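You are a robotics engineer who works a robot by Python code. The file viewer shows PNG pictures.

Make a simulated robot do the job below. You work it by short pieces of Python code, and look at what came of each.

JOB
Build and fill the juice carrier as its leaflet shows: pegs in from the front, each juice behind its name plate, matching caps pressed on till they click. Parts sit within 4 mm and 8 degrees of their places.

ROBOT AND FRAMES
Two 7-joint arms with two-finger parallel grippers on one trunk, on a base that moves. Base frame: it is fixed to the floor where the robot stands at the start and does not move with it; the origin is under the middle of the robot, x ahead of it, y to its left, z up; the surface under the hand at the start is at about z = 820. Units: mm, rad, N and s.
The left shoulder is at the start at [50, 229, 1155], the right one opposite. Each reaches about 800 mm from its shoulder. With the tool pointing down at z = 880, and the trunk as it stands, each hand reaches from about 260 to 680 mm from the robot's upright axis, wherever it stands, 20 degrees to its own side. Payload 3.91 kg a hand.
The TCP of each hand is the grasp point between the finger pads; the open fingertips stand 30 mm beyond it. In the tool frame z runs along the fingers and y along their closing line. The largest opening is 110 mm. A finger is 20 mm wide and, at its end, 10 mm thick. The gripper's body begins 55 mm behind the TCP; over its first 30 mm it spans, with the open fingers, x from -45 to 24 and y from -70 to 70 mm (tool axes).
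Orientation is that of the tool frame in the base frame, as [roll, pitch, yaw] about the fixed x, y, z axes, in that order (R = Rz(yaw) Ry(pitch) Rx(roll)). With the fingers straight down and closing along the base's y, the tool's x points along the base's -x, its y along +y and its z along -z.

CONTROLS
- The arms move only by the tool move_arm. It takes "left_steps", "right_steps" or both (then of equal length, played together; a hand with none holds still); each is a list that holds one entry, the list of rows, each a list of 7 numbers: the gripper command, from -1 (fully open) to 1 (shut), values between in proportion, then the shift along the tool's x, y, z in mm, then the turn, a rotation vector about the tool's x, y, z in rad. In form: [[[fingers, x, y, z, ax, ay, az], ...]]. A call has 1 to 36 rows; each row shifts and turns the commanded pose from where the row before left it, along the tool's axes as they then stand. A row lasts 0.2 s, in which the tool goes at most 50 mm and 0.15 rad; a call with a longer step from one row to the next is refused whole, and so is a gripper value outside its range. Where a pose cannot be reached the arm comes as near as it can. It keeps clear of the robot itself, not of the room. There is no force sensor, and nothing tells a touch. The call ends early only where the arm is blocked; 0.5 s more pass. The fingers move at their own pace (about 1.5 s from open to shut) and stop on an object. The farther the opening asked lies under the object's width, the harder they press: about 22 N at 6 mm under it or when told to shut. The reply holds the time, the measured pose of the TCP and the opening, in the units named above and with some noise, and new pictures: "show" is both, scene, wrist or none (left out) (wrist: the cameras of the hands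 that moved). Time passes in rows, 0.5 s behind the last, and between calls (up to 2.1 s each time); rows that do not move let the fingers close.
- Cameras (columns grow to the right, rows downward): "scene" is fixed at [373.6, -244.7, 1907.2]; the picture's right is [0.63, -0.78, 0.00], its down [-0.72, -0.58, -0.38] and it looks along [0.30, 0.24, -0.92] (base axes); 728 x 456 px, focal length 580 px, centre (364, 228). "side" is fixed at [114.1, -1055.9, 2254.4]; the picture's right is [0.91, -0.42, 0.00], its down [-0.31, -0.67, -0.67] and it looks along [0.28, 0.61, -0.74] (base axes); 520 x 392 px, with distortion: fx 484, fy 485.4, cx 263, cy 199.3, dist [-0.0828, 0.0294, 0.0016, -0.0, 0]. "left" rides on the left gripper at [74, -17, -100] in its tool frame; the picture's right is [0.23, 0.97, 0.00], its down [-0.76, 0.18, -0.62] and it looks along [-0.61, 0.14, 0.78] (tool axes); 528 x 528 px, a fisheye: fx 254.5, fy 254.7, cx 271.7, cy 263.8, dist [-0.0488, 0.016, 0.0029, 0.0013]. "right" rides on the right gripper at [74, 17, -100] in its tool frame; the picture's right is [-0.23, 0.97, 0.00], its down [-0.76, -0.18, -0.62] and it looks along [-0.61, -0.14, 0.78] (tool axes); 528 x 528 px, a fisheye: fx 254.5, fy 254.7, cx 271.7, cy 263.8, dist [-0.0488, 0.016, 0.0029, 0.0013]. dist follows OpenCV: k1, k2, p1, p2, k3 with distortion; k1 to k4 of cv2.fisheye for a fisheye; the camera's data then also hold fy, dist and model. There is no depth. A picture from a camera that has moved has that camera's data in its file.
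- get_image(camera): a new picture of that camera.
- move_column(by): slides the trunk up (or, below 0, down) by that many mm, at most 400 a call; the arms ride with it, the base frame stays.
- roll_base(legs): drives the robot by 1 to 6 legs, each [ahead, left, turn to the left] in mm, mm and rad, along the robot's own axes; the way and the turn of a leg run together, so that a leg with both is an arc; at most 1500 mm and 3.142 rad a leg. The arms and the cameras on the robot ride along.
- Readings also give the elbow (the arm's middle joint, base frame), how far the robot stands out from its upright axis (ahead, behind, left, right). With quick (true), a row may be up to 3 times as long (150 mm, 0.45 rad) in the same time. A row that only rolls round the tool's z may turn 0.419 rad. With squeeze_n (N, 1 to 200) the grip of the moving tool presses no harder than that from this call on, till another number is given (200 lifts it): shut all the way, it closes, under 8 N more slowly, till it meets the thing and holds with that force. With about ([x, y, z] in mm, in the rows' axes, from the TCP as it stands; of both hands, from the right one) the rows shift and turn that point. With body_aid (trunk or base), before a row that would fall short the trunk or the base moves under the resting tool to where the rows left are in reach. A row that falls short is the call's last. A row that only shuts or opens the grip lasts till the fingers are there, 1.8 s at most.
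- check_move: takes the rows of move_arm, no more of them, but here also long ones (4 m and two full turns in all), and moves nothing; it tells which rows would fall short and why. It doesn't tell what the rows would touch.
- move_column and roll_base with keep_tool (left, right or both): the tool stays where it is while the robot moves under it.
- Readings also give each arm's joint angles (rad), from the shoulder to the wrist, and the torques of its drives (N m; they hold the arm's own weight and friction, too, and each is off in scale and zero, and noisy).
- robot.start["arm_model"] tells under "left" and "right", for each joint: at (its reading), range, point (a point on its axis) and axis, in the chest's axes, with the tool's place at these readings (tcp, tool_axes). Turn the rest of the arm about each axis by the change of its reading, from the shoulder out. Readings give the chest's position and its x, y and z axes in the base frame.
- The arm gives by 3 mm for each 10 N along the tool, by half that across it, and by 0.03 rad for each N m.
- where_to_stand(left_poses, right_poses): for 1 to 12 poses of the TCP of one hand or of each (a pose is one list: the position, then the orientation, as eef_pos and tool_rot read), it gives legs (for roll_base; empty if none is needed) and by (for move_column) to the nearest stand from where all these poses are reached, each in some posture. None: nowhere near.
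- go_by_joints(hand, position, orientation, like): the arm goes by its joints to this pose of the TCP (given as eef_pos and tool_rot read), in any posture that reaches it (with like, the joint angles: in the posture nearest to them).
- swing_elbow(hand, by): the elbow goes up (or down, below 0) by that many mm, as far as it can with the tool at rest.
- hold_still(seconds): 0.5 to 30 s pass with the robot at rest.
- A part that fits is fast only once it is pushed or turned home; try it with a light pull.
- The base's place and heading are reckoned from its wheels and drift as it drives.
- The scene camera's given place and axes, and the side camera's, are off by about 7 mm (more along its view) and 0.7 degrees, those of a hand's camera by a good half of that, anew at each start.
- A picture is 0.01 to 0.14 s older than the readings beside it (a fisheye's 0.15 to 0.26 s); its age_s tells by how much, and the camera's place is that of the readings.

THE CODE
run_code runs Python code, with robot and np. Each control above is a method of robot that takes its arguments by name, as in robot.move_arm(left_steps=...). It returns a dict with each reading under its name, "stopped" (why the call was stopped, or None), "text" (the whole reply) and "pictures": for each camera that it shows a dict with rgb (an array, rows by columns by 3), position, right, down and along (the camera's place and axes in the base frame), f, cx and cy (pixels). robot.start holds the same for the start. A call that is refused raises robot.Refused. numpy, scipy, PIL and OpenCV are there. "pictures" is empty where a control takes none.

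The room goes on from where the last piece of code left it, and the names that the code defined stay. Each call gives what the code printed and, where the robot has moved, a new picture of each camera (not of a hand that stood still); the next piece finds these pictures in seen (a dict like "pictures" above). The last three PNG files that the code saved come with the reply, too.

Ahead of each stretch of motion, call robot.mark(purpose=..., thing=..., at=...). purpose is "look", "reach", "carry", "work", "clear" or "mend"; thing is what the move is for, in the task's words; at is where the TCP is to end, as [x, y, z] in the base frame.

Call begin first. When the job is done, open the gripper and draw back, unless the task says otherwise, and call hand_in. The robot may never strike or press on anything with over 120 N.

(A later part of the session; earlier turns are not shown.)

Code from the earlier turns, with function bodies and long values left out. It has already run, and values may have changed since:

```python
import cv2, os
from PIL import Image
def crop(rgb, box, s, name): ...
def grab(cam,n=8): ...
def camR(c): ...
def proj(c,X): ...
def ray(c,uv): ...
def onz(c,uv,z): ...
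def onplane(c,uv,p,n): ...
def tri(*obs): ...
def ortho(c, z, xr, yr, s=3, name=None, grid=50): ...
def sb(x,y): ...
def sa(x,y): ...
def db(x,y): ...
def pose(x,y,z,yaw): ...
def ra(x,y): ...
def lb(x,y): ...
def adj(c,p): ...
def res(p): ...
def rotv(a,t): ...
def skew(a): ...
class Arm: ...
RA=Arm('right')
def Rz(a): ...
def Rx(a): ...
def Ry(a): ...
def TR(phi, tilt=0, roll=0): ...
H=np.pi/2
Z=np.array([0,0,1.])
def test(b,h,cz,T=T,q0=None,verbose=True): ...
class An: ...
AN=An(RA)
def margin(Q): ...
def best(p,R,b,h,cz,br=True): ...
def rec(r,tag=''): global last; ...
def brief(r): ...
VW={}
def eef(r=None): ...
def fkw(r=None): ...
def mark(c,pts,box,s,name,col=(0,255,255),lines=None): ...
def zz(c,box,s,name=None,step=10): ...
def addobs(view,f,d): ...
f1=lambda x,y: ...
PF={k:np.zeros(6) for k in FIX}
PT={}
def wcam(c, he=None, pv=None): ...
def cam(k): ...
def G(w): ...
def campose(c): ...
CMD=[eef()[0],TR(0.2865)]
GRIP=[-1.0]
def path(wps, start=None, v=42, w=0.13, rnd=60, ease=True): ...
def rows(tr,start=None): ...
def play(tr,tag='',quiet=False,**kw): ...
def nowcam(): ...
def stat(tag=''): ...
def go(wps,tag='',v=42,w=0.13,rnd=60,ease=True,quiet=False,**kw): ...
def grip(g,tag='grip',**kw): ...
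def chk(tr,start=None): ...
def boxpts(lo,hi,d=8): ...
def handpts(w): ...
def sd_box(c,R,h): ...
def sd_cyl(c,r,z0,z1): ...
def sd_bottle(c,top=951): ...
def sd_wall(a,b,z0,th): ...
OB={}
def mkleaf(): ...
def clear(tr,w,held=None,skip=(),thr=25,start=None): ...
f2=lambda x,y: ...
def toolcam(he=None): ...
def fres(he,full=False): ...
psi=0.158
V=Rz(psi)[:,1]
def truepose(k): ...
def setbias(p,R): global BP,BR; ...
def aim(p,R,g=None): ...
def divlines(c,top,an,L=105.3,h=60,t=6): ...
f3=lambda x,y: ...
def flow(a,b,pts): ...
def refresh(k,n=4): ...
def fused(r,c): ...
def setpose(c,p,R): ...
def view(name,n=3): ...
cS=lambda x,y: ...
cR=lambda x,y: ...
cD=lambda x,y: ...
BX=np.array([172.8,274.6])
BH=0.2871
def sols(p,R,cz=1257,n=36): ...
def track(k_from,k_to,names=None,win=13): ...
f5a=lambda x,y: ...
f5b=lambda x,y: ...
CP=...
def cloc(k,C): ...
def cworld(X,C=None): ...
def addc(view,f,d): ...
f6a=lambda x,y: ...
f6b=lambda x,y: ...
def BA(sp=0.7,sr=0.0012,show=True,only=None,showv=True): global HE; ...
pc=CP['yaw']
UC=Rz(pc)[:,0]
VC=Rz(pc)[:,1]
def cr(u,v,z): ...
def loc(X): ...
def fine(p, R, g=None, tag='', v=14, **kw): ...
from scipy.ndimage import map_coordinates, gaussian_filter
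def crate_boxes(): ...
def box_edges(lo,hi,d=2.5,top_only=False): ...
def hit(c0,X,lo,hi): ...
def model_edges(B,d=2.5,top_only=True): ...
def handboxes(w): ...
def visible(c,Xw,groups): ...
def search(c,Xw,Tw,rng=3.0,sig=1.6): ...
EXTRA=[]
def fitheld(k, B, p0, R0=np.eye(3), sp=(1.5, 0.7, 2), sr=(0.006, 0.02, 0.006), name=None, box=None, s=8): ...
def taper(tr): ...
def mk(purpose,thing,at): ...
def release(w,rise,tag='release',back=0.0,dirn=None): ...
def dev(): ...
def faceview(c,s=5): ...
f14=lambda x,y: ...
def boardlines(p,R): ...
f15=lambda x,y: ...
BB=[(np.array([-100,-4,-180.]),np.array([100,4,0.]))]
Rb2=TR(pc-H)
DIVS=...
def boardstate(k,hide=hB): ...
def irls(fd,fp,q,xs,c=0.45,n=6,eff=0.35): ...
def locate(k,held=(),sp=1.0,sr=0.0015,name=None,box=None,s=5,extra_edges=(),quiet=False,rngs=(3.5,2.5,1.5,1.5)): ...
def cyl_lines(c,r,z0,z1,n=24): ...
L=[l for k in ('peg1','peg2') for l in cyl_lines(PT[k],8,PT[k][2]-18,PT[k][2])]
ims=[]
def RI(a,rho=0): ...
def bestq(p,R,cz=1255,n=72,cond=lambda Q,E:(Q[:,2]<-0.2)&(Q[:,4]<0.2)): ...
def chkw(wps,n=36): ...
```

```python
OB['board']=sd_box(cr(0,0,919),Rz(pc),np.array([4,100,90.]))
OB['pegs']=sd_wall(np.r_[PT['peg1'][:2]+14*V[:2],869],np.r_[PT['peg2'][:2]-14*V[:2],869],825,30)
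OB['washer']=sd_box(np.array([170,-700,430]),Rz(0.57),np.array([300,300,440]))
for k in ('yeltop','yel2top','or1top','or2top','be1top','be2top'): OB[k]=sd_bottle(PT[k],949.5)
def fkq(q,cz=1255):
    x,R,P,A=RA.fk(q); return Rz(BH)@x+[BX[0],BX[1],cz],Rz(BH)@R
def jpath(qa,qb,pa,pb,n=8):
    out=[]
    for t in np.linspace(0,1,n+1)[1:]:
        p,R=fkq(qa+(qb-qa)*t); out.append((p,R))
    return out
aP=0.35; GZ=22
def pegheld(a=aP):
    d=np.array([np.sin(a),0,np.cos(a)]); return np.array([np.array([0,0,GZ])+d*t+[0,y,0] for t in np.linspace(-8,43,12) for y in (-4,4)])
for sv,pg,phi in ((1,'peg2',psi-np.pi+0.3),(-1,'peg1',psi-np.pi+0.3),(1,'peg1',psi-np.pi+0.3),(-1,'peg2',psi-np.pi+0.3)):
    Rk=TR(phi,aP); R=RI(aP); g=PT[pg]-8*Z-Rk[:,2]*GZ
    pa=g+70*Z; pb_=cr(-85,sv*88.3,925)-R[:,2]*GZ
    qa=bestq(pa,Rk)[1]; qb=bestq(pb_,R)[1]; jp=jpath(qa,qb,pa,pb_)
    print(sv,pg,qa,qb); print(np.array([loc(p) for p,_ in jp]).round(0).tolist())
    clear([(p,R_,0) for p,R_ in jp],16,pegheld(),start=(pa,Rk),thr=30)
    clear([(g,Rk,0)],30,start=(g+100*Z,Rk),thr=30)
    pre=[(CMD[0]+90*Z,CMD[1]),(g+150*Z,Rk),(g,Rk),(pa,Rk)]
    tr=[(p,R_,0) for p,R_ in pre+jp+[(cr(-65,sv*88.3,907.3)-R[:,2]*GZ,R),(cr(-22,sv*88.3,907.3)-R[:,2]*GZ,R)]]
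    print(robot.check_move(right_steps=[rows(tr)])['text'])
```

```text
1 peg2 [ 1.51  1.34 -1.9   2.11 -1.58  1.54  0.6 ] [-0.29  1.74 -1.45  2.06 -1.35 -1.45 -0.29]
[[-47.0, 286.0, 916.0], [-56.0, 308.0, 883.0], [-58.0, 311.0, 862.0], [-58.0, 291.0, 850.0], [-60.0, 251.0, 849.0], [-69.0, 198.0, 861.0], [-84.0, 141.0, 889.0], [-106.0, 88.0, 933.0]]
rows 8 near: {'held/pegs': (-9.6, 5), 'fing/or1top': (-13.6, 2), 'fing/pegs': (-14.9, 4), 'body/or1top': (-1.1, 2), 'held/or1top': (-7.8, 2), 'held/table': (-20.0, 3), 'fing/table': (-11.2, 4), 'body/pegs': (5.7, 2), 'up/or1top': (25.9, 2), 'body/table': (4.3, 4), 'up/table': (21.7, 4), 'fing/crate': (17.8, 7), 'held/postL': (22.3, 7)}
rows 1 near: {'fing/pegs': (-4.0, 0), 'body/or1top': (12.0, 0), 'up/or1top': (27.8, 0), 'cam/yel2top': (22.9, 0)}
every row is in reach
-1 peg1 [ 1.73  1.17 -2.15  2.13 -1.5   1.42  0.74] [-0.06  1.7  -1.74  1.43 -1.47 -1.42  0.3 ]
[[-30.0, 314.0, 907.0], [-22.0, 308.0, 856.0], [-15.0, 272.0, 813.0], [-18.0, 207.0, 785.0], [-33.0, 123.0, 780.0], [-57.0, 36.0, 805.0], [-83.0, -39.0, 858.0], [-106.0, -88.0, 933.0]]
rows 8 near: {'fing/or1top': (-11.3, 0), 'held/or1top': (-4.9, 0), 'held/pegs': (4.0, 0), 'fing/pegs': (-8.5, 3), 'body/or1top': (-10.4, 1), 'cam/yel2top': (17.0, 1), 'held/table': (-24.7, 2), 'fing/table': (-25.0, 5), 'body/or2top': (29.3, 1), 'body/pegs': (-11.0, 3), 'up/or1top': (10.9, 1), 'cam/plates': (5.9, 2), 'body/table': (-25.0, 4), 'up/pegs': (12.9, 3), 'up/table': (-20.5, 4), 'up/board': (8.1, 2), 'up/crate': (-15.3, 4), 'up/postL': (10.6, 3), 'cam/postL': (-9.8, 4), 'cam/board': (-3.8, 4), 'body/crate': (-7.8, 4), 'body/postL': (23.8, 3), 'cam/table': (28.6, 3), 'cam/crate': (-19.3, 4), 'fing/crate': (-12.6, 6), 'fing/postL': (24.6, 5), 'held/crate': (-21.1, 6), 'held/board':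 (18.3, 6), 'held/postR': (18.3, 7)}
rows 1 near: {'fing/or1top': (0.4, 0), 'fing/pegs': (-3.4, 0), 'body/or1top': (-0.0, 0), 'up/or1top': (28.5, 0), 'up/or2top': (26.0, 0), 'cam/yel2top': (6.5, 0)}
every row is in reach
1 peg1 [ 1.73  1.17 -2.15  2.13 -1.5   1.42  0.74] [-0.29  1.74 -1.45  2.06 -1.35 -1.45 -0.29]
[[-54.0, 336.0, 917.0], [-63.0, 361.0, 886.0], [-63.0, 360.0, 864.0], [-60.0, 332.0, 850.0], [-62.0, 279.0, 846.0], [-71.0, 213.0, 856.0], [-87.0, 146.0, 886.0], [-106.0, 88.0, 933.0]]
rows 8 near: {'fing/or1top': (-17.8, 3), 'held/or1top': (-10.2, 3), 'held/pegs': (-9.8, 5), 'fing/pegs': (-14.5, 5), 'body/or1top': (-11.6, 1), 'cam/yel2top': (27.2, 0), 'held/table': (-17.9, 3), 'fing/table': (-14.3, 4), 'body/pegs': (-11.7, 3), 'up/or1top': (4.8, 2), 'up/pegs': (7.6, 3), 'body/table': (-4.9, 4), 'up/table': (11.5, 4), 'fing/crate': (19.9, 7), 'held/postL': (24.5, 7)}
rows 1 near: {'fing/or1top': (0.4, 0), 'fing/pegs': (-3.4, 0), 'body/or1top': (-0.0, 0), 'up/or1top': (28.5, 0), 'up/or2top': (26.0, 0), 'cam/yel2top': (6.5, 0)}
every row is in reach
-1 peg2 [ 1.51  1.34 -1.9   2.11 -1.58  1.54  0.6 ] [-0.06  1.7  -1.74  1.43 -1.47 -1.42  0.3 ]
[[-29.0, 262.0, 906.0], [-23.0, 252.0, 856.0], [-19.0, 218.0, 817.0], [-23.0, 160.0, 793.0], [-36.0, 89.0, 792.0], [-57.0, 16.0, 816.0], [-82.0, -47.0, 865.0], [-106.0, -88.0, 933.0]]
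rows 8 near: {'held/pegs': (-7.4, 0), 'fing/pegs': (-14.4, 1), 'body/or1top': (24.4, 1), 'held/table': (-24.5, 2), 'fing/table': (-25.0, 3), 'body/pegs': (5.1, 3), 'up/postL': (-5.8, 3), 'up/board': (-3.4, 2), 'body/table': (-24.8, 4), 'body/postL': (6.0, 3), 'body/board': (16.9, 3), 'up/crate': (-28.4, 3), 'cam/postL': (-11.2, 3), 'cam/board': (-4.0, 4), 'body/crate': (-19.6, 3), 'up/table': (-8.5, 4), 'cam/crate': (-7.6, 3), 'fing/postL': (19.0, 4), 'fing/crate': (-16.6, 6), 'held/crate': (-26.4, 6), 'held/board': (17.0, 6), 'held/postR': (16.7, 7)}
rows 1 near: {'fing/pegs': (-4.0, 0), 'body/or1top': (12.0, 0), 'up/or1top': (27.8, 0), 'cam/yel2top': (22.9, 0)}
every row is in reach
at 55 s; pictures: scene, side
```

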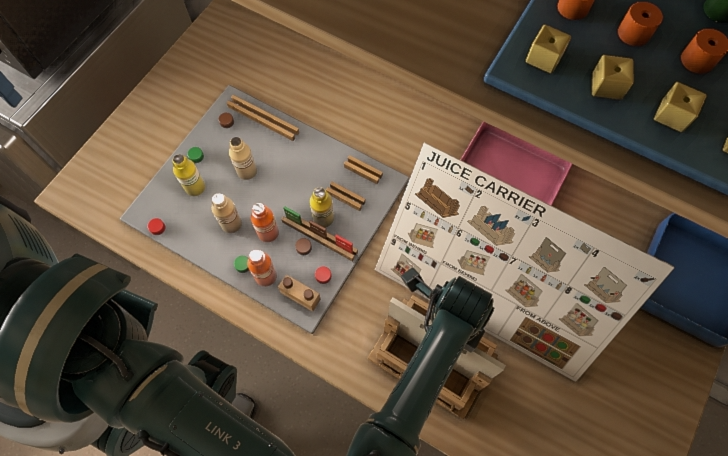

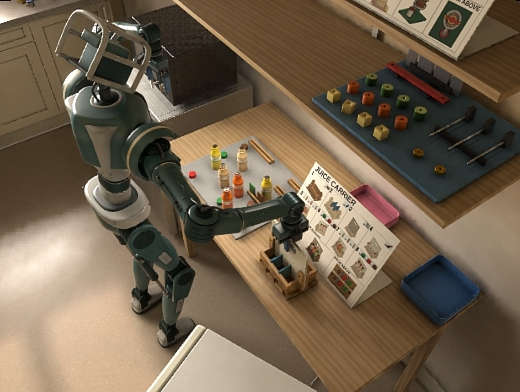

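```python
dP=np.array([np.sin(aP),0,np.cos(aP)]); HB=np.array([3.46,0,33.97])
def pegheld(): return np.array([HB+dP*t+[0,y,0] for t in np.linspace(0,35,10) for y in (-4,4)])
def pickpose(pg,phi):
    Rk=TR(phi,aP); return np.r_[PT[pg][:2],869.5]-Rk@HB,Rk
def inspose(sv,u,dz=0): 
    R=RI(aP); return cr(u,sv*CP['h'],CP['zh']+dz)-R@HB,R
def cm(wps,pre):
    tr=path(wps,start=pre[-1],v=45,w=0.14,rnd=40,ease=False); full=[(p,R,0) for p,R in pre]+tr
    if len(full)>36: full=full[:len(pre)]+[tr[int(round(i))] for i in np.linspace(0,len(tr)-1,36-len(pre))]
    return tr,robot.check_move(right_steps=[rows(full)])['text']
for pg,phi in (('peg2',psi-np.pi+0.2),('peg2',psi-np.pi-0.3),('peg1',psi-np.pi-0.9)):
    g,Rk=pickpose(pg,phi); print('==',pg,round(phi,2),bestq(g,Rk)); clear([(g,Rk,0)],28,start=(g+100*Z,Rk),thr=25)
    pre=[(CMD[0]+90*Z,CMD[1]),(g+160*Z,TR(psi-np.pi+0.4,aP)),(g+100*Z,Rk),(g,Rk)]
    for sv in (1,-1):
        for vv,lat in ((140,0),(140,0.4),(60,0),(60,0.4),(0,0),(0,0.3)):
            Rm=rotv(UC,lat)@TR(pc,0.5,np.pi)
            wps=[(g+60*Z,Rk),(cr(-130,vv,945),Rm),inspose(sv,-95,8),inspose(sv,-60),inspose(sv,-14)]
            tr,t=cm(wps,pre); print(sv,vv,lat,len(tr),t[:130])
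```

```text
== peg2 -2.78 (np.float64(0.5206846474910545), array([ 1.25,  1.28, -1.8 ,  1.99, -1.67,  1.39,  0.66]), array([ 465.02, -181.55, 1216.4 ]))
rows 1 near: {'fing/pegs': (2.0, 0), 'body/or1top': (15.8, 0)}
1 140 0 15 every row is in reach
1 140 0.4 17 every row is in reach
1 60 0 15 right hand would fall short: row 17, 18, 19 (row 17: joint 2, 3 at its end (1 is at the shoulder); short by 3.0 mm and 0.07 rad; a
1 60 0.4 17 right hand would fall short: row 19, 20, 21 (row 19: joint 2, 3 at its end (1 is at the shoulder); short by 3.0 mm and 0.07 rad; a
1 0 0 15 every row is in reach
1 0 0.3 16 right hand would fall short: row 18, 19, 20 (row 18: joint 2, 3 at its end (1 is at the shoulder); short by 3.0 mm and 0.035 rad; 
-1 140 0 15 every row is in reach
-1 140 0.4 17 every row is in reach
-1 60 0 15 every row is in reach
-1 60 0.4 17 every row is in reach
-1 0 0 15 every row is in reach
-1 0 0.3 16 every row is in reach
== peg2 -3.28 (np.float64(0.5507924958444732), array([ 0.48,  1.32, -0.93,  1.96, -1.65,  1.45,  0.98]), array([ 420.03, -200.6 , 1179.5 ]))
rows 1 near: {'fing/pegs': (2.0, 0)}
1 140 0 15 every row is in reach
1 140 0.4 16 every row is in reach
1 60 0 15 every row is in reach
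1 60 0.4 16 right hand would fall short: row 18, 19, 20 (row 18: joint 2, 3 at its end (1 is at the shoulder); short by 2.0 mm and 0.052 rad; 
1 0 0 15 every row is in reach
1 0 0.3 16 right hand would fall short: row 18, 19, 20 (row 18: joint 2, 3 at its end (1 is at the shoulder); short by 4.0 mm and 0.052 rad; 
-1 140 0 15 every row is in reach
-1 140 0.4 16 every row is in reach
-1 60 0 15 every row is in reach
-1 60 0.4 16 every row is in reach
-1 0 0 15 every row is in reach
-1 0 0.3 16 every row is in reach
== peg1 -3.88 (np.float64(0.4590051864458986), array([ 0.42,  1.36, -0.92,  2.05, -1.62,  1.21,  1.59]), array([ 411.99, -206.53, 1187.46]))
rows 1 near: {'fing/or1top': (12.2, 0), 'fing/pegs': (2.0, 0), 'body/or1top': (25.0, 0)}
1 140 0 17 every row is in reach
1 140 0.4 18 every row is in reach
1 60 0 17 every row is in reach
1 60 0.4 18 right hand would fall short: row 20, 21, 22 (row 20: joint 2, 3 at its end (1 is at the shoulder); short by 3.0 mm and 0.07 rad; a
1 0 0 17 every row is in reach
1 0 0.3 17 right hand would fall short: row 20, 21 (row 20: joint 2, 3 at its end (1 is at the shoulder); short by 34.0 mm and 0.052 rad; ano
-1 140 0 17 every row is in reach
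-1 140 0.4 18 every row is in reach
-1 60 0 17 every row is in reach
-1 60 0.4 18 every row is in reach
-1 0 0 17 every row is in reach
-1 0 0.3 17 every row is in reach
at 55 s; pictures: scene, side
```

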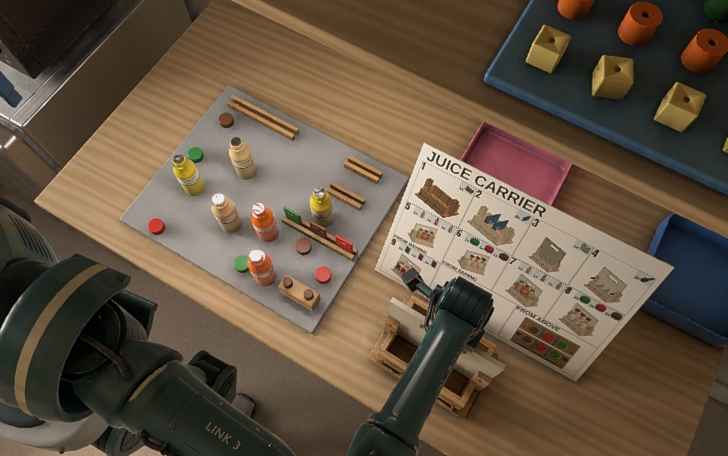

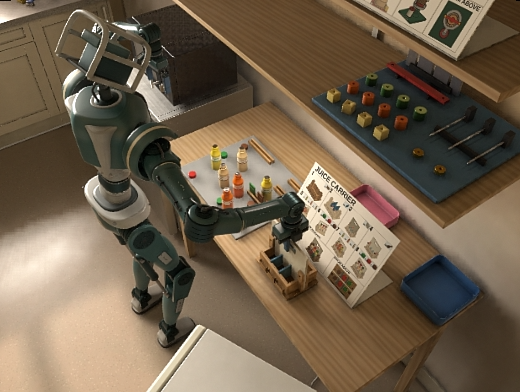

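```python
mk('clear','handle board',CMD[0]+85*Z)
release(30,70,back=5)
phiA=psi-np.pi-0.3; g,Rk=pickpose('peg2',phiA); BP=np.array([-0.3,1.0,-0.3])
mk('reach','first peg',g)
wps=[(np.r_[CMD[0][:2],1085],CMD[1]),(g+[10,-20,175],TR(phiA+0.45,aP*0.7)),aim(g+80*Z,Rk),aim(g+9*Z,Rk)]
tr=taper(path(wps,rnd=45)); clear(tr,30,thr=30); chk(tr)
```

```text
rows 21 near: {'fing/board': (25.8, 0), 'fing/pegs': (11.3, 20)}
check: every row is in reach
at 57 s; pictures: scene, right, side
```

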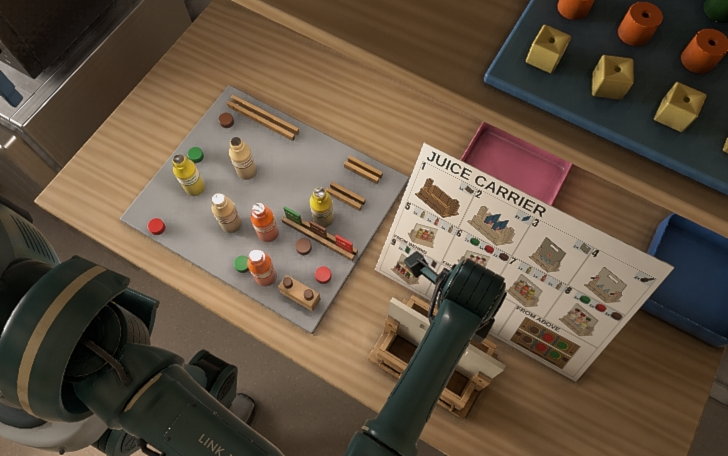

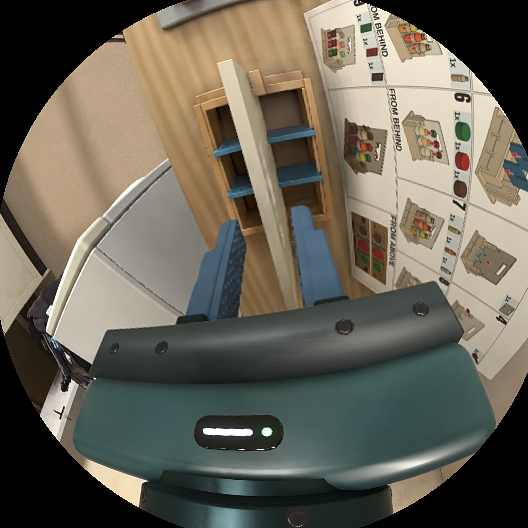

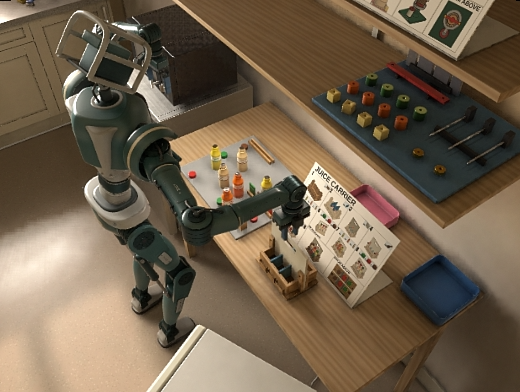

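```python
view('v22'); EXTRA[:]=[(np.array([-4,-100,829.]),np.array([4,100,1009.]))]
p,R=locate('v22',extra_edges=DIVS)
ph,Rh=fitheld('v22',BB,R.T@(cr(0,0,829)-p),R.T@Rb2,sp=(2,2,0.7),sr=(0.02,0.004,0.005))
print([loc(p+R@(ph+Rh@q)) for q in [(100,0,0),(-100,0,0),(100,0,-180),(-100,0,-180)]])
play(tr,'over peg');
```

```text
locate v22 n 485 mad 0.31 corr [-0.2   0.16 -1.13] [-0.01 -0.01  0.  ] tool in crate [  -0.17   -0.12 1050.53]
held [  1.36  -0.29 218.68] [0.28 0.82 0.11] mad 0.19
[array([ -0.42, 101.47, 833.28]), array([ -0.82, -98.5 , 830.41]), array([   0.48,   98.89, 1013.26]), array([   0.08, -101.09, 1010.39])]
over peg t=61.6 cmd [545.61  19.16 911.9 ] read-cmd [ 0.79  0.84 -0.3 ] [ 0.09  0.04 -0.03] cam-cmd [0.17 2.6  0.12] [0.04 0.01 0.04] w 29.6
    q [ 1.24  1.37 -1.77  1.98 -1.54  1.29  0.99] tau [6.74 2.21 4.6  1.13 0.33 0.08 0.  ] elbow [444.1, -199.1, 1226.9] chest z 1257.1
at 62 s; pictures: scene, right, side
```

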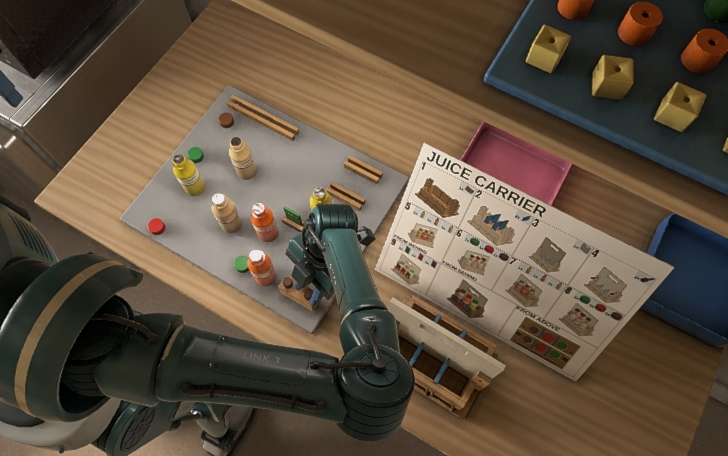

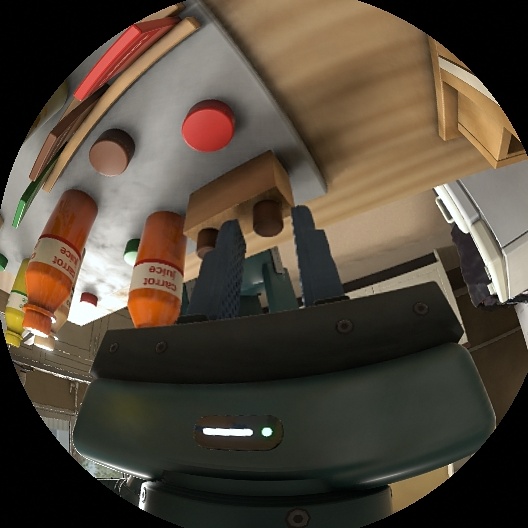

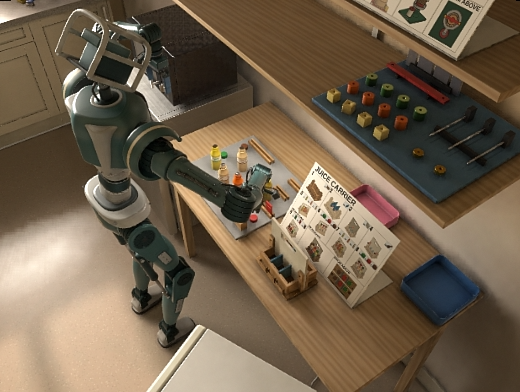

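```python
def smooth(c):
    if 'sm' not in c: c['sm']=gaussian_filter(np.sqrt(c['f64']+4)*16,(0.5,0.5,0))
def frame_from(d):
    d=np.array(d,float)/np.linalg.norm(d); a=np.cross(d,[0,1,0] if abs(d[1])<0.9 else [1,0,0]); a/=np.linalg.norm(a); return np.array([a,np.cross(d,a),d]).T
def rev_samples(prof,rings,p,F,c0,step=1.2):
    # prof: (h,r) rising in h. returns (segment index, fraction, angle, kind)
    c=F.T@(c0-p); rho=np.hypot(c[0],c[1]); th=np.arctan2(c[1],c[0]); out=[]
    for i in rings:
        for t in np.linspace(0,2*np.pi,int(max(12,2*np.pi*prof[i][1]/step)),endpoint=False): out.append((min(i,len(prof)-2),float(i>len(prof)-2),t,0))
    for i in range(len(prof)-1):
        (h0,r0),(h1,r1)=prof[i],prof[i+1]
        if h1-h0<1.5: continue
        k=(r1-r0)/(h1-h0); x=(r0+k*(c[2]-h0))/rho
        if abs(x)>=1: continue
        for s in (1,-1):
            for f in np.linspace(0.1,0.9,max(2,int((h1-h0)/step))): out.append((i,f,th+s*np.arccos(x),1))
    return np.array(out)
def rev_pts(prof,Sm,p,F):
    A=np.array(prof,float); i=Sm[:,0].astype(int); hr=A[i]+(A[i+1]-A[i])*Sm[:,1:2]; c,s=np.cos(Sm[:,2]),np.sin(Sm[:,2])
    X=np.c_[hr[:,1]*c,hr[:,1]*s,hr[:,0]]; dd=A[i+1]-A[i]
    T=np.where(Sm[:,3:4]==0,np.c_[-s,c,0*s],np.c_[dd[:,1]*c,dd[:,1]*s,dd[:,0]]); T/=np.linalg.norm(T,axis=1)[:,None]
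    return X@F.T+p,T@F.T
def rev_hidden(prof,p,F,c0,X,m=-0.3):
    A=np.array(prof,float); Y=(X-p)@F; c=F.T@(c0-p); d=c-Y; L=np.linalg.norm(d,axis=1); d/=L[:,None]; hid=np.zeros(len(X),bool)
    for t in np.r_[np.arange(0.8,20,0.8),np.arange(20,260,2.5)]:
        q=Y+d*t; hid|=(t<L)&(q[:,2]>A[0,0]-m)&(q[:,2]<A[-1,0]+m)&(np.hypot(q[:,0],q[:,1])<np.interp(q[:,2],A[:,0],A[:,1])+m)
    return hid
def fitrev(cs,model,q0,sq,rings,hide=None,rngs=(3.5,2.5,1.5,1.2),name=None,half=40,s=8,keep=None,quiet=False):
    # cs: list of (camera, box groups); model(q)->(prof,p,F)
    q=np.array(q0,float); q0=q.copy(); sq=np.array(sq,float)
    for rng in rngs:
        prof,p,F=model(q); data=[]
        for c,groups in cs:
            Sm=rev_samples(prof,rings,p,F,c['position']); X,T=rev_pts(prof,Sm,p,F)
            ok=~rev_hidden(prof,p,F,c['position'],X)&visible(c,X,groups)
            for hp in (hide or []): ok&=~rev_hidden(*hp,c['position'],X,1.0)
            if keep: ok&=keep(X)
            Sm=Sm[ok]; uv,n,w=search(c,X[ok],T[ok],rng,rng/1.5)
            w=w*np.sqrt(np.clip(np.linalg.norm(proj(c,X[ok]+T[ok])-proj(c,X[ok]),axis=1),0,1)); data.append((c,Sm,uv,n,w))
        def fd(q):
            prof,p,F=model(q); return np.concatenate([w*((proj(c,rev_pts(prof,Sm,p,F)[0])-uv)*n).sum(1) for c,Sm,uv,n,w in data])
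        q=irls(fd,lambda q:(q-q0)/sq,q,np.minimum(sq,1.0),eff=0.5)
    r=fd(q)
    if not quiet: print('fitrev',q.round(3).tolist(),'n',len(r),'mad %.2f'%np.median(np.abs(r[r!=0])))
    if name:
        ims=[]; prof,p,F=model(q)
        for c,Sm,uv,n,w in data:
            U_=proj(c,rev_pts(prof,Sm,p,F)[0]); m=((U_.min(0)+U_.max(0))/2).astype(int); box=(m[0]-half,m[1]-half,m[0]+half,m[1]+half); im=mark(c,[],box,s,None)
            for x,ww in zip((U_-box[:2]+0.5)*s,w): cv2.circle(im,(int(x[0]),int(x[1])),1,(0,255,255) if ww>0.25 else (255,0,0),-1)
            ims.append(im)
        while len(ims)>2 and len(ims)%2: ims.append(ims[0]*0)
        Image.fromarray(np.hstack(ims) if len(ims)<=2 else np.vstack([np.hstack(ims[:len(ims)//2]),np.hstack(ims[len(ims)//2:])])).save(name)
    return q
def wv(k,extra=()):
    smooth(VW[k]); return cam(k),[(VW[k]['tool'],handboxes(VW[k]['read']['right_gripper_width']+2),0)]+list(extra)
def tv(k,w=None):
    smooth(VW[k]); c=dict(toolcam()); c.update({j:VW[k][j] for j in ('rgb','f64','sm')})
    return c,[((np.zeros(3),np.eye(3)),handboxes((w or VW[k]['read']['right_gripper_width'])+3),0)]
view('v23')
for k in ('v13',): pass
mh=lambda q:([(-q[4],q[3]),(0,q[3])],np.array(q[:3]),np.eye(3))
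q=fitrev([wv(k) for k in ('v2','v4','v5','v23')],mh,np.r_[PT['peg2']+[0,0,0.5],8.2,15.5],[2,2,2,1,2],[0,1],name='a.png',half=30,s=10)
p,R=truepose('v23'); print('head underside in tool',R.T@(q[:3]-q[4]*Z-p),'wanted',HB+9*dP)
q2=fitrev([wv('v23')],mh,q,[0.8,0.8,1.5,0.05,0.1],[0,1]); print(R.T@(q2[:3]-q2[4]*Z-p))
```

```text
fitrev [537.772, 21.131, 885.85, 8.646, 14.587] n 320 mad 0.14
head underside in tool [ 6.04  0.93 41.11] wanted [ 6.55  0.   42.42]
fitrev [537.805, 21.097, 885.988, 8.654, 14.578] n 94 mad 0.18
[ 6.03  0.96 40.96]
at 62 s; pictures: a.png
```

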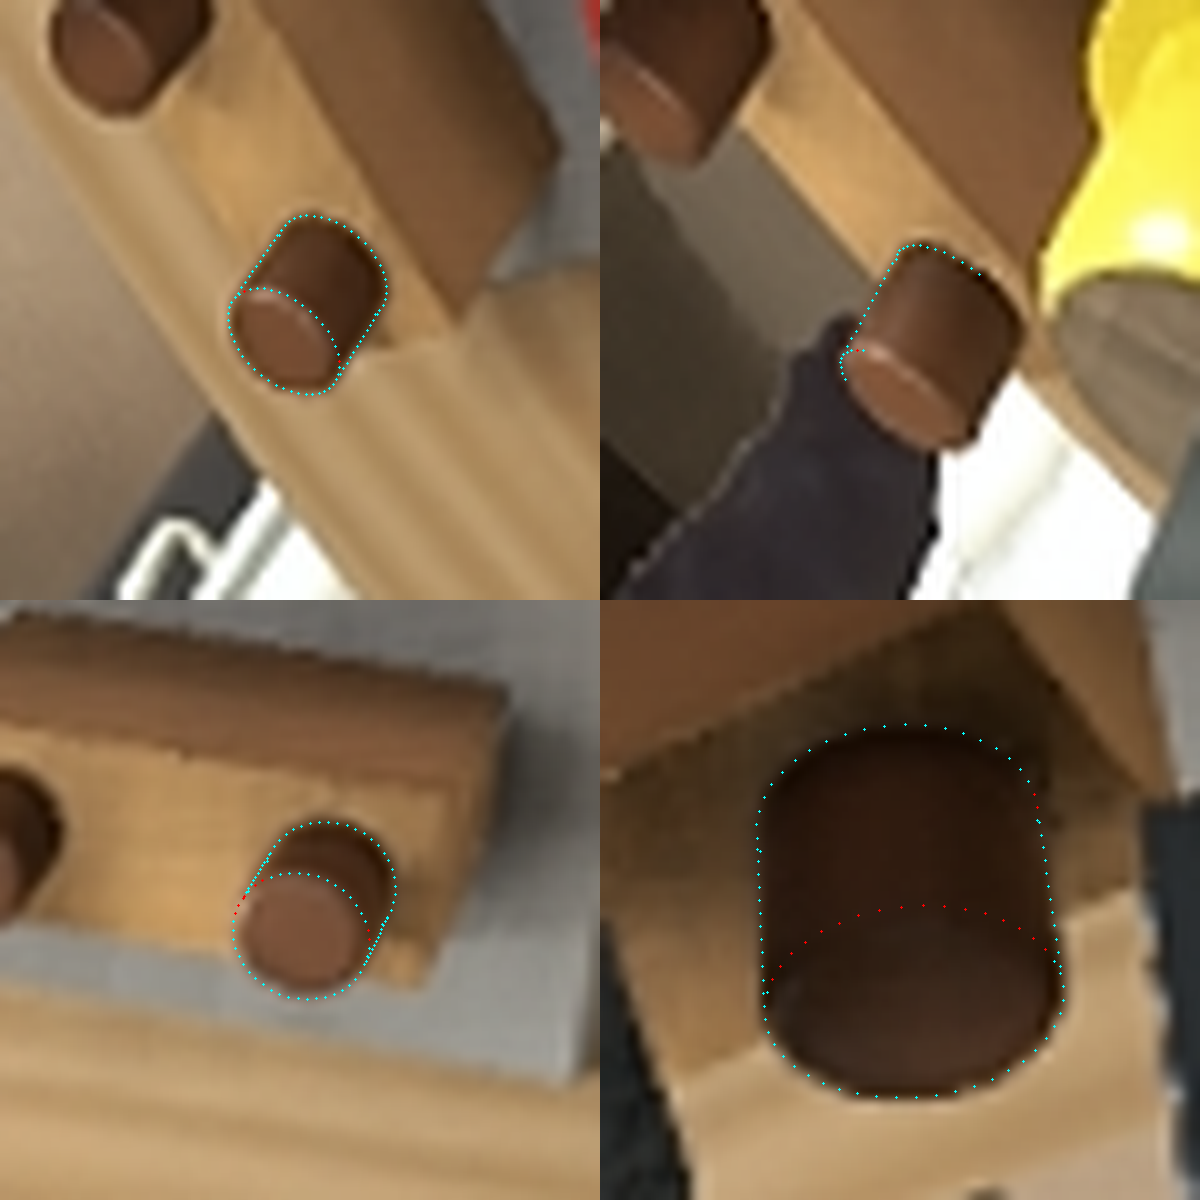

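```python
dlt=R.T@(q[:3]-q[4]*Z-p)-HB+[0,0.3,0]; tgt=CMD[0]+R@dlt; print(R@dlt)
play([(CMD[0]+R@dlt*0.8,CMD[1],GRIP[0]),(tgt,CMD[1],GRIP[0]),(tgt,CMD[1],GRIP[0]),(tgt,CMD[1],1.0)],'grip peg')
view('v24'); p,R=truepose('v24')
q2=fitrev([wv('v24')],mh,q,[0.8,0.8,1.5,0.05,0.1],[0,1],name='a.png',half=50); HB1=R.T@(q2[:3]-q2[4]*Z-p); print(HB1)
for sv in (1,):
    wps=[(CMD[0]+62*Z,CMD[1]),(cr(-135,140,950),TR(pc,0.5,np.pi)),inspose(sv,-95,8),inspose(sv,-62)]
    tr=taper(path(wps,rnd=40)); clear(tr,17,pegheld(),thr=30); chk(tr)
```

```text
[-0.2  -1.2  -7.59]
grip peg t=62.7 cmd [545.42  17.96 904.3 ] read-cmd [0.68 2.64 0.2 ] [ 0.09  0.04 -0.03] cam-cmd [-0.3   0.72  0.12] [ 0.04  0.02 -0.03] w 16.5
    q [ 1.22  1.36 -1.78  1.96 -1.54  1.27  0.98] tau [6.78 3.36 4.49 1.58 0.37 0.11 0.02] elbow [447.3, -195.7, 1223.2] chest z 1257.0
fitrev [537.401, 20.723, 887.484, 8.648, 14.597] n 40 mad 0.16
[ 2.78  0.21 32.47]
rows 18 near: {'fing/pegs': (15.2, 0), 'held/pegs': (-14.1, 0), 'held/table': (22.7, 0), 'held/postL': (12.0, 17), 'fing/crate': (19.0, 17), 'held/crate': (28.3, 17), 'held/board': (23.0, 17)}
check: every row is in reach
at 63 s; pictures: scene, right, side, a.png
```

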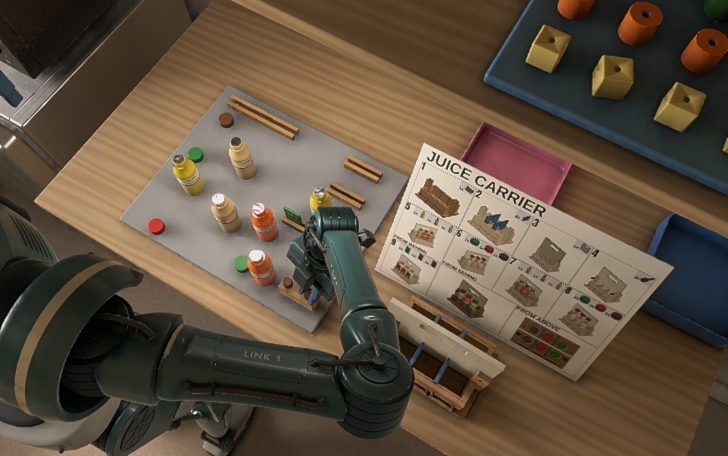

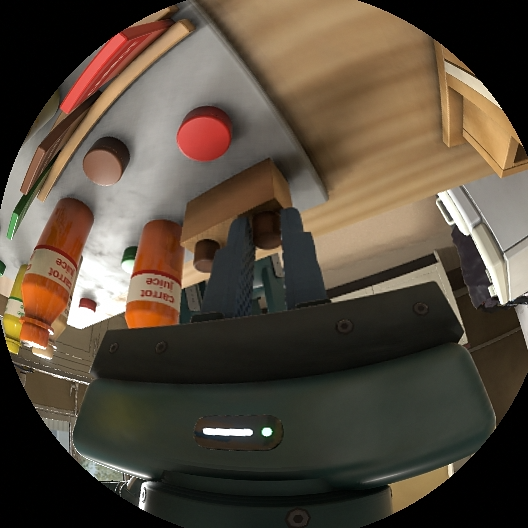

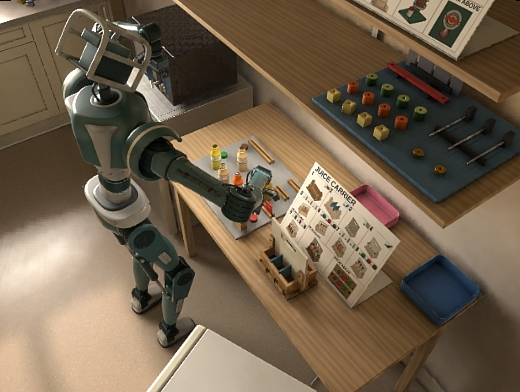

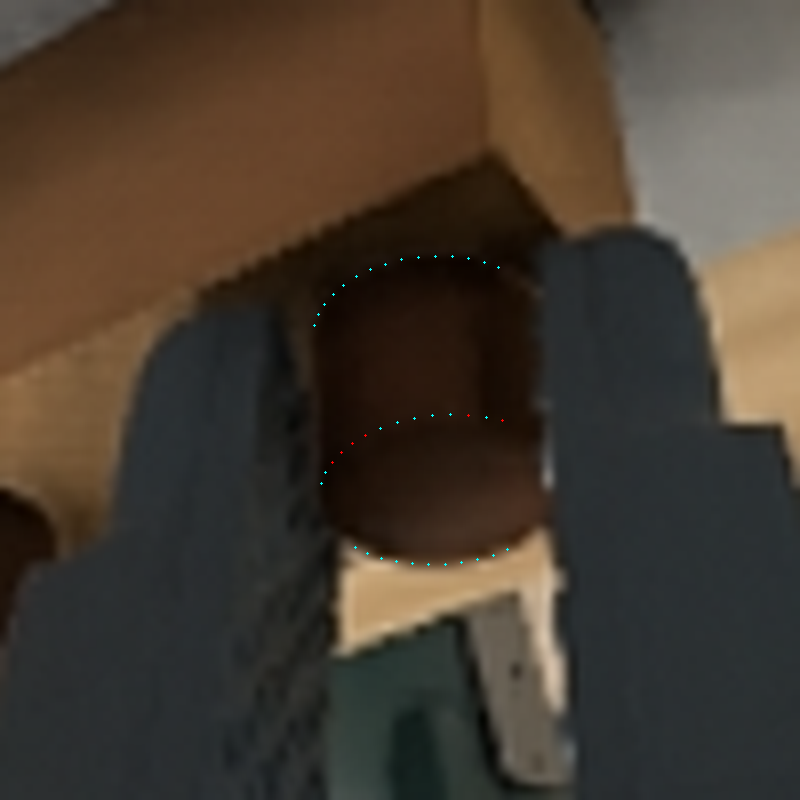

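```python
HB=np.array([3.0,-0.1,33.0])
mk('carry','first peg',inspose(1,-14.2)[0])
wps=[(CMD[0]+78*Z,CMD[1]),(cr(-135,140,955),TR(pc,0.5,np.pi)),inspose(1,-100,8),inspose(1,-68,1.8)]
tr=taper(path(wps,rnd=32)); clear(tr,17,pegheld(),thr=20); chk(tr)
play(tr,'before left post')
```

```text
rows 19 near: {'fing/pegs': (14.7, 0), 'held/pegs': (-14.2, 0), 'held/postL': (18.0, 18)}
check: every row is in reach
before left post t=68.9 cmd [ 496.15 -143.44  917.62] read-cmd [-0.05  0.54 -1.02] [-0.06  0.1  -0.11] cam-cmd [-0.07  2.06 -2.11] [-0.07  0.07 -0.24] w 16.4
    q [-0.76 -0.09  0.99  2.02 -1.42  0.78 -1.31] tau [-5.67  2.9   3.03  5.57  0.68 -0.27  0.01] elbow [83.7, 21.1, 1023.1] chest z 1254.0
at 69 s; pictures: scene, right, side
```

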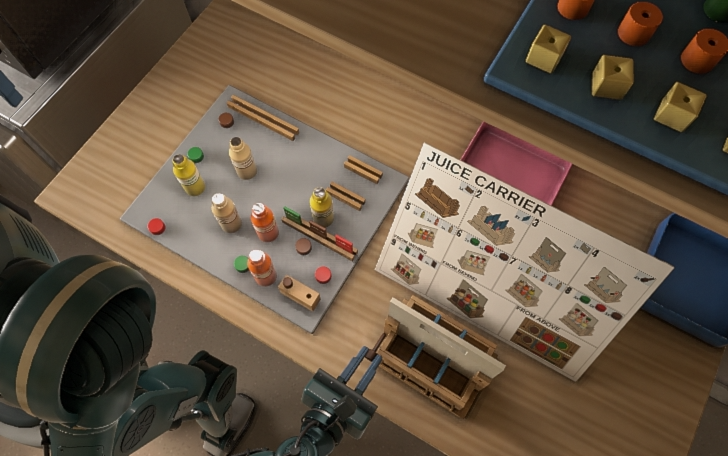

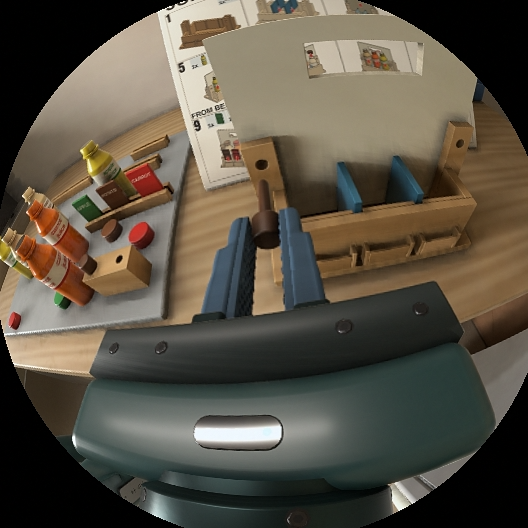

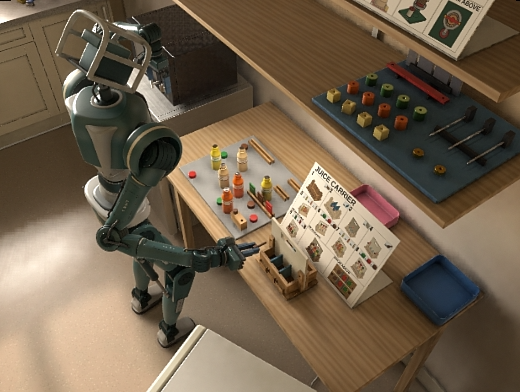

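```python
view('v25'); S1,_=grab('scene',6); D1,_=grab('side',6)
BOARD=[(np.array([-4.2,-100,829.]),np.array([3.8,100,1009.]))]
EXTRA[:]=[]
p,R=locate('v25',[(np.array([-8,-10,15.]),np.array([22,10,72.]))],extra_edges=DIVS+BOARD,name='a.png',box=(190,0,500,290),s=5)
zz(VW['v25'],(225,130,305,260),11,'b.png');
```

```text
locate v25 n 600 mad 0.35 corr [-2.1  -0.45 -1.32] [-0.04  0.03 -0.04] tool in crate [-101.76   89.1   914.96]
at 69 s; pictures: a.png, b.png
```

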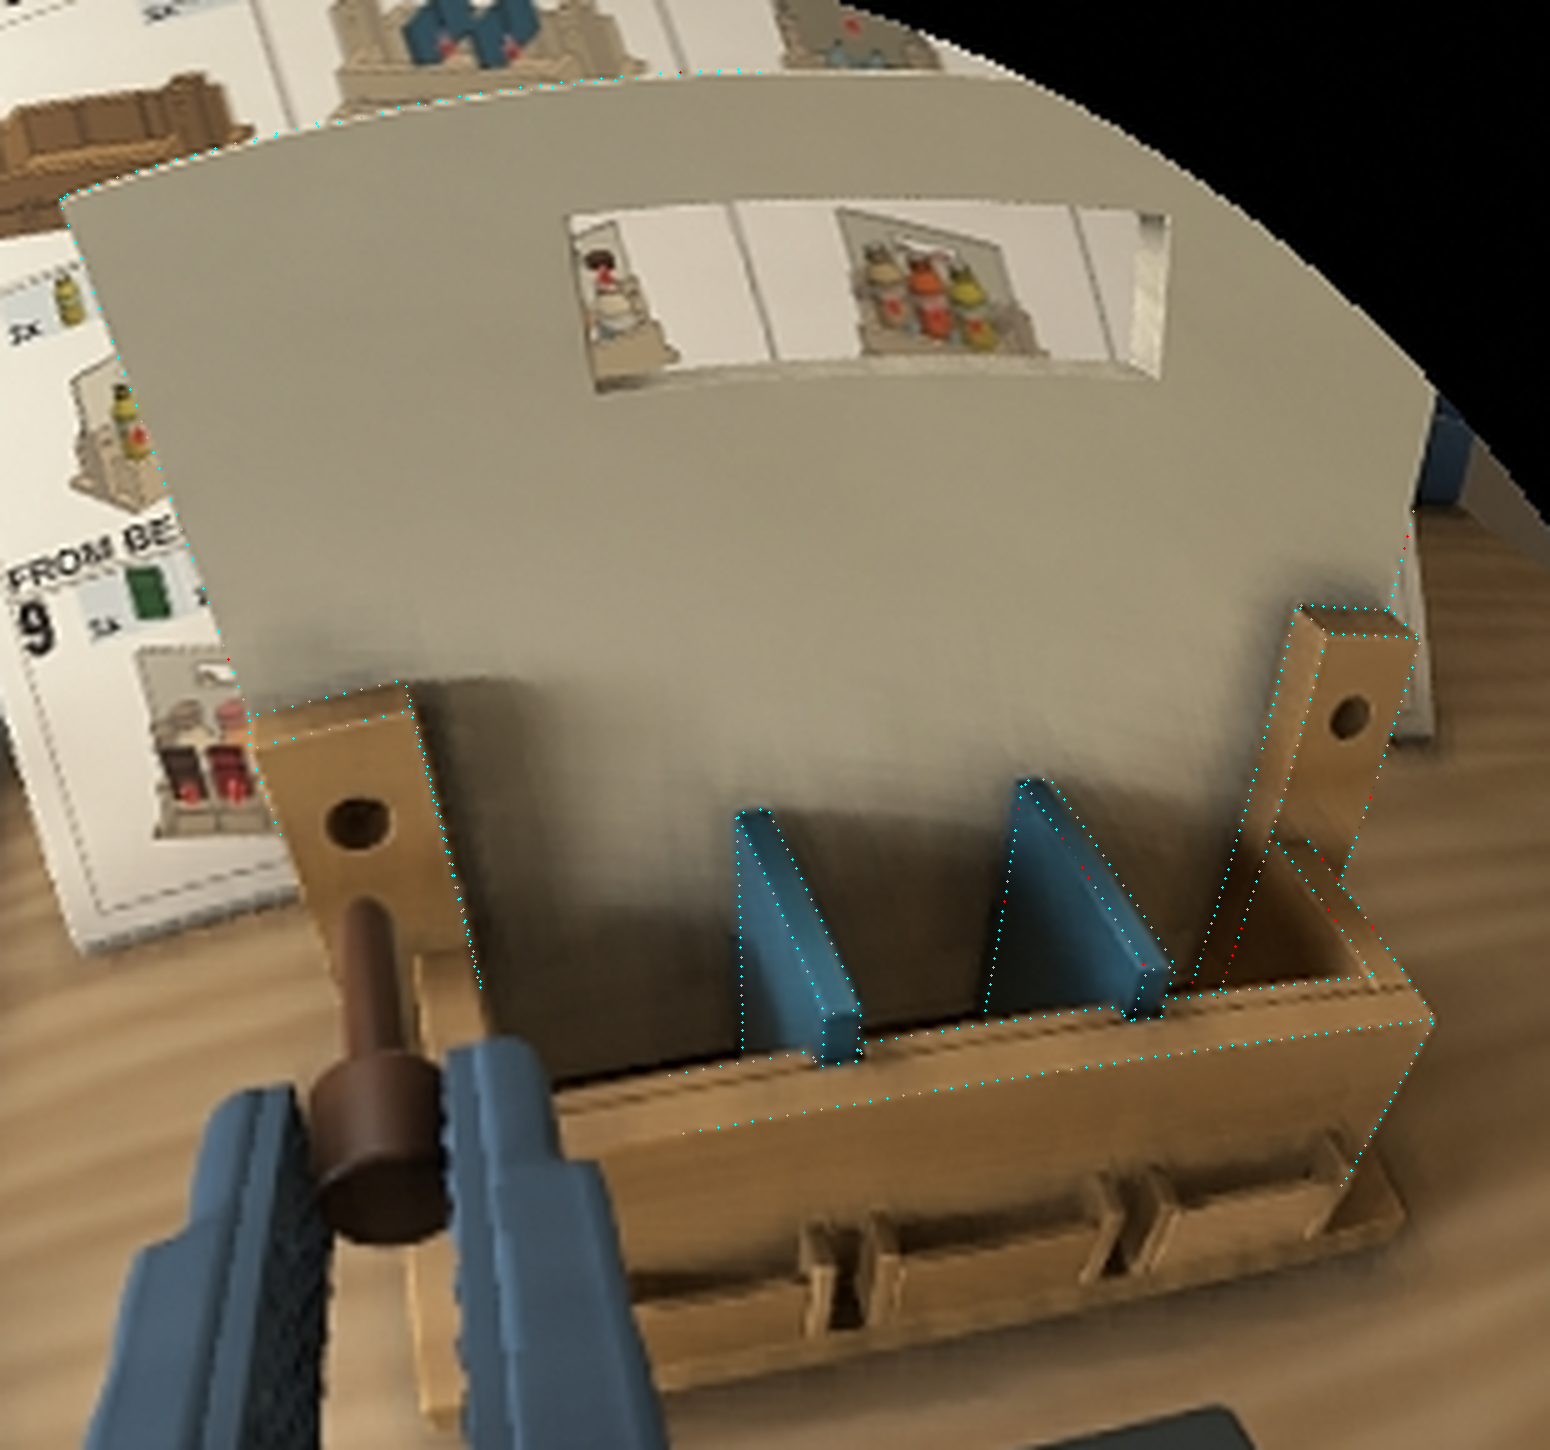

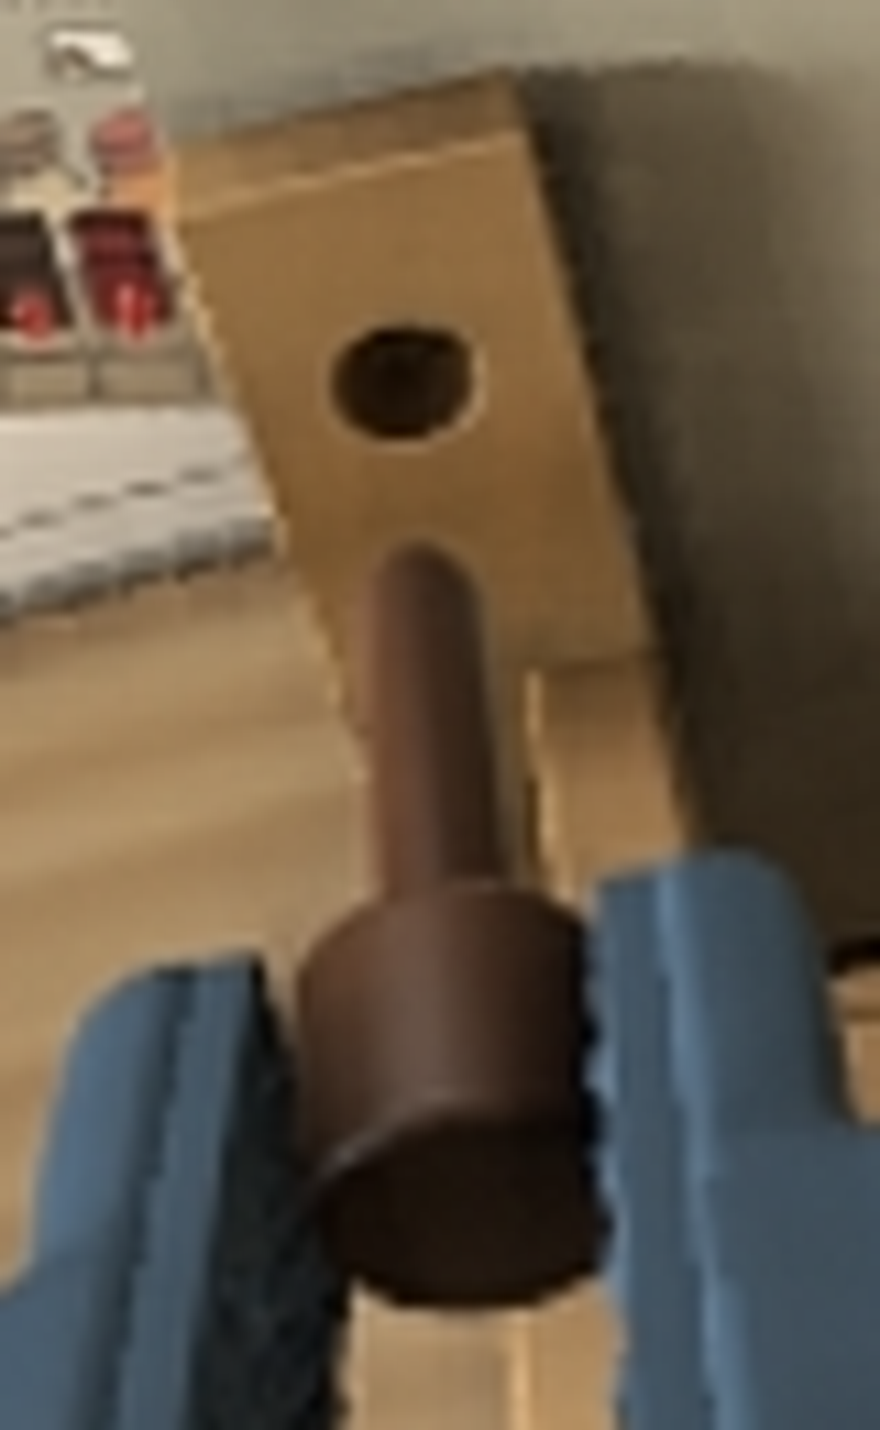

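```python
def pegmodel(q):
    d=rotv([1,0,0],q[4])@np.array([np.sin(aP+q[3]),0,np.cos(aP+q[3])])
    return [(-15,8.65),(0,8.65),(0.01,q[5]),(q[6]-4.5,q[5]),(q[6],q[7])],np.array(q[:3]),frame_from(d)
qP=fitrev([tv('v25')],pegmodel,np.r_[HB,0,0,3.9,35,2.0],[0.8,0.5,0.8,0.012,0.012,0.5,3,1],[0,1,4],name='a.png',half=45,s=12)
def holefit(k,sv):
    c=cam(k); F=np.array([VC,Z,UC]).T
    m=lambda q:([(0,q[2]),(0.1,q[2])],cr(-CP['p1'],q[0],q[1]),F)
    return fitrev([wv(k)],m,[sv*CP['h'],CP['zh'],4.7],[2,2,1],[0],rngs=(2.5,1.5,1.2))
hL=holefit('v25',1); hR=holefit('v25',-1)
def pegstate(p,R,q):
    prof,a,F=pegmodel(q); h=loc(p+R@a); t=loc(p+R@(a+F[:,2]*q[6])); print('head',h,'tip',t); return h,t
pegstate(p,R,qP)
prof,a,F=pegmodel(qP); X=[p+R@(a+F[:,2]*t) for t in (-15,0,qP[6])]+[cr(-CP['p1'],hL[0],hL[1])]
cs=adj(S1,PF['S']); m=proj(cs,X[2]).astype(int); mark(cs,X,(m[0]-35,m[1]-35,m[0]+35,m[1]+35),14,'b.png')
cs=adj(D1,PF['D']); m=proj(cs,X[2]).astype(int); mark(cs,X,(m[0]-25,m[1]-25,m[0]+25,m[1]+25),18,'c.png');
```

```text
fitrev [2.885, -0.095, 33.327, 0.001, -0.007, 3.501, 35.458, 2.327] n 97 mad 0.25
fitrev [88.315, 907.106, 4.715] n 24 mad 0.11
fitrev [-87.823, 906.998, 4.64] n 24 mad 0.06
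head [-69.48  89.04 906.16] tip [-34.02  88.65 906.1 ]
at 69 s; pictures: a.png, b.png, c.png
```

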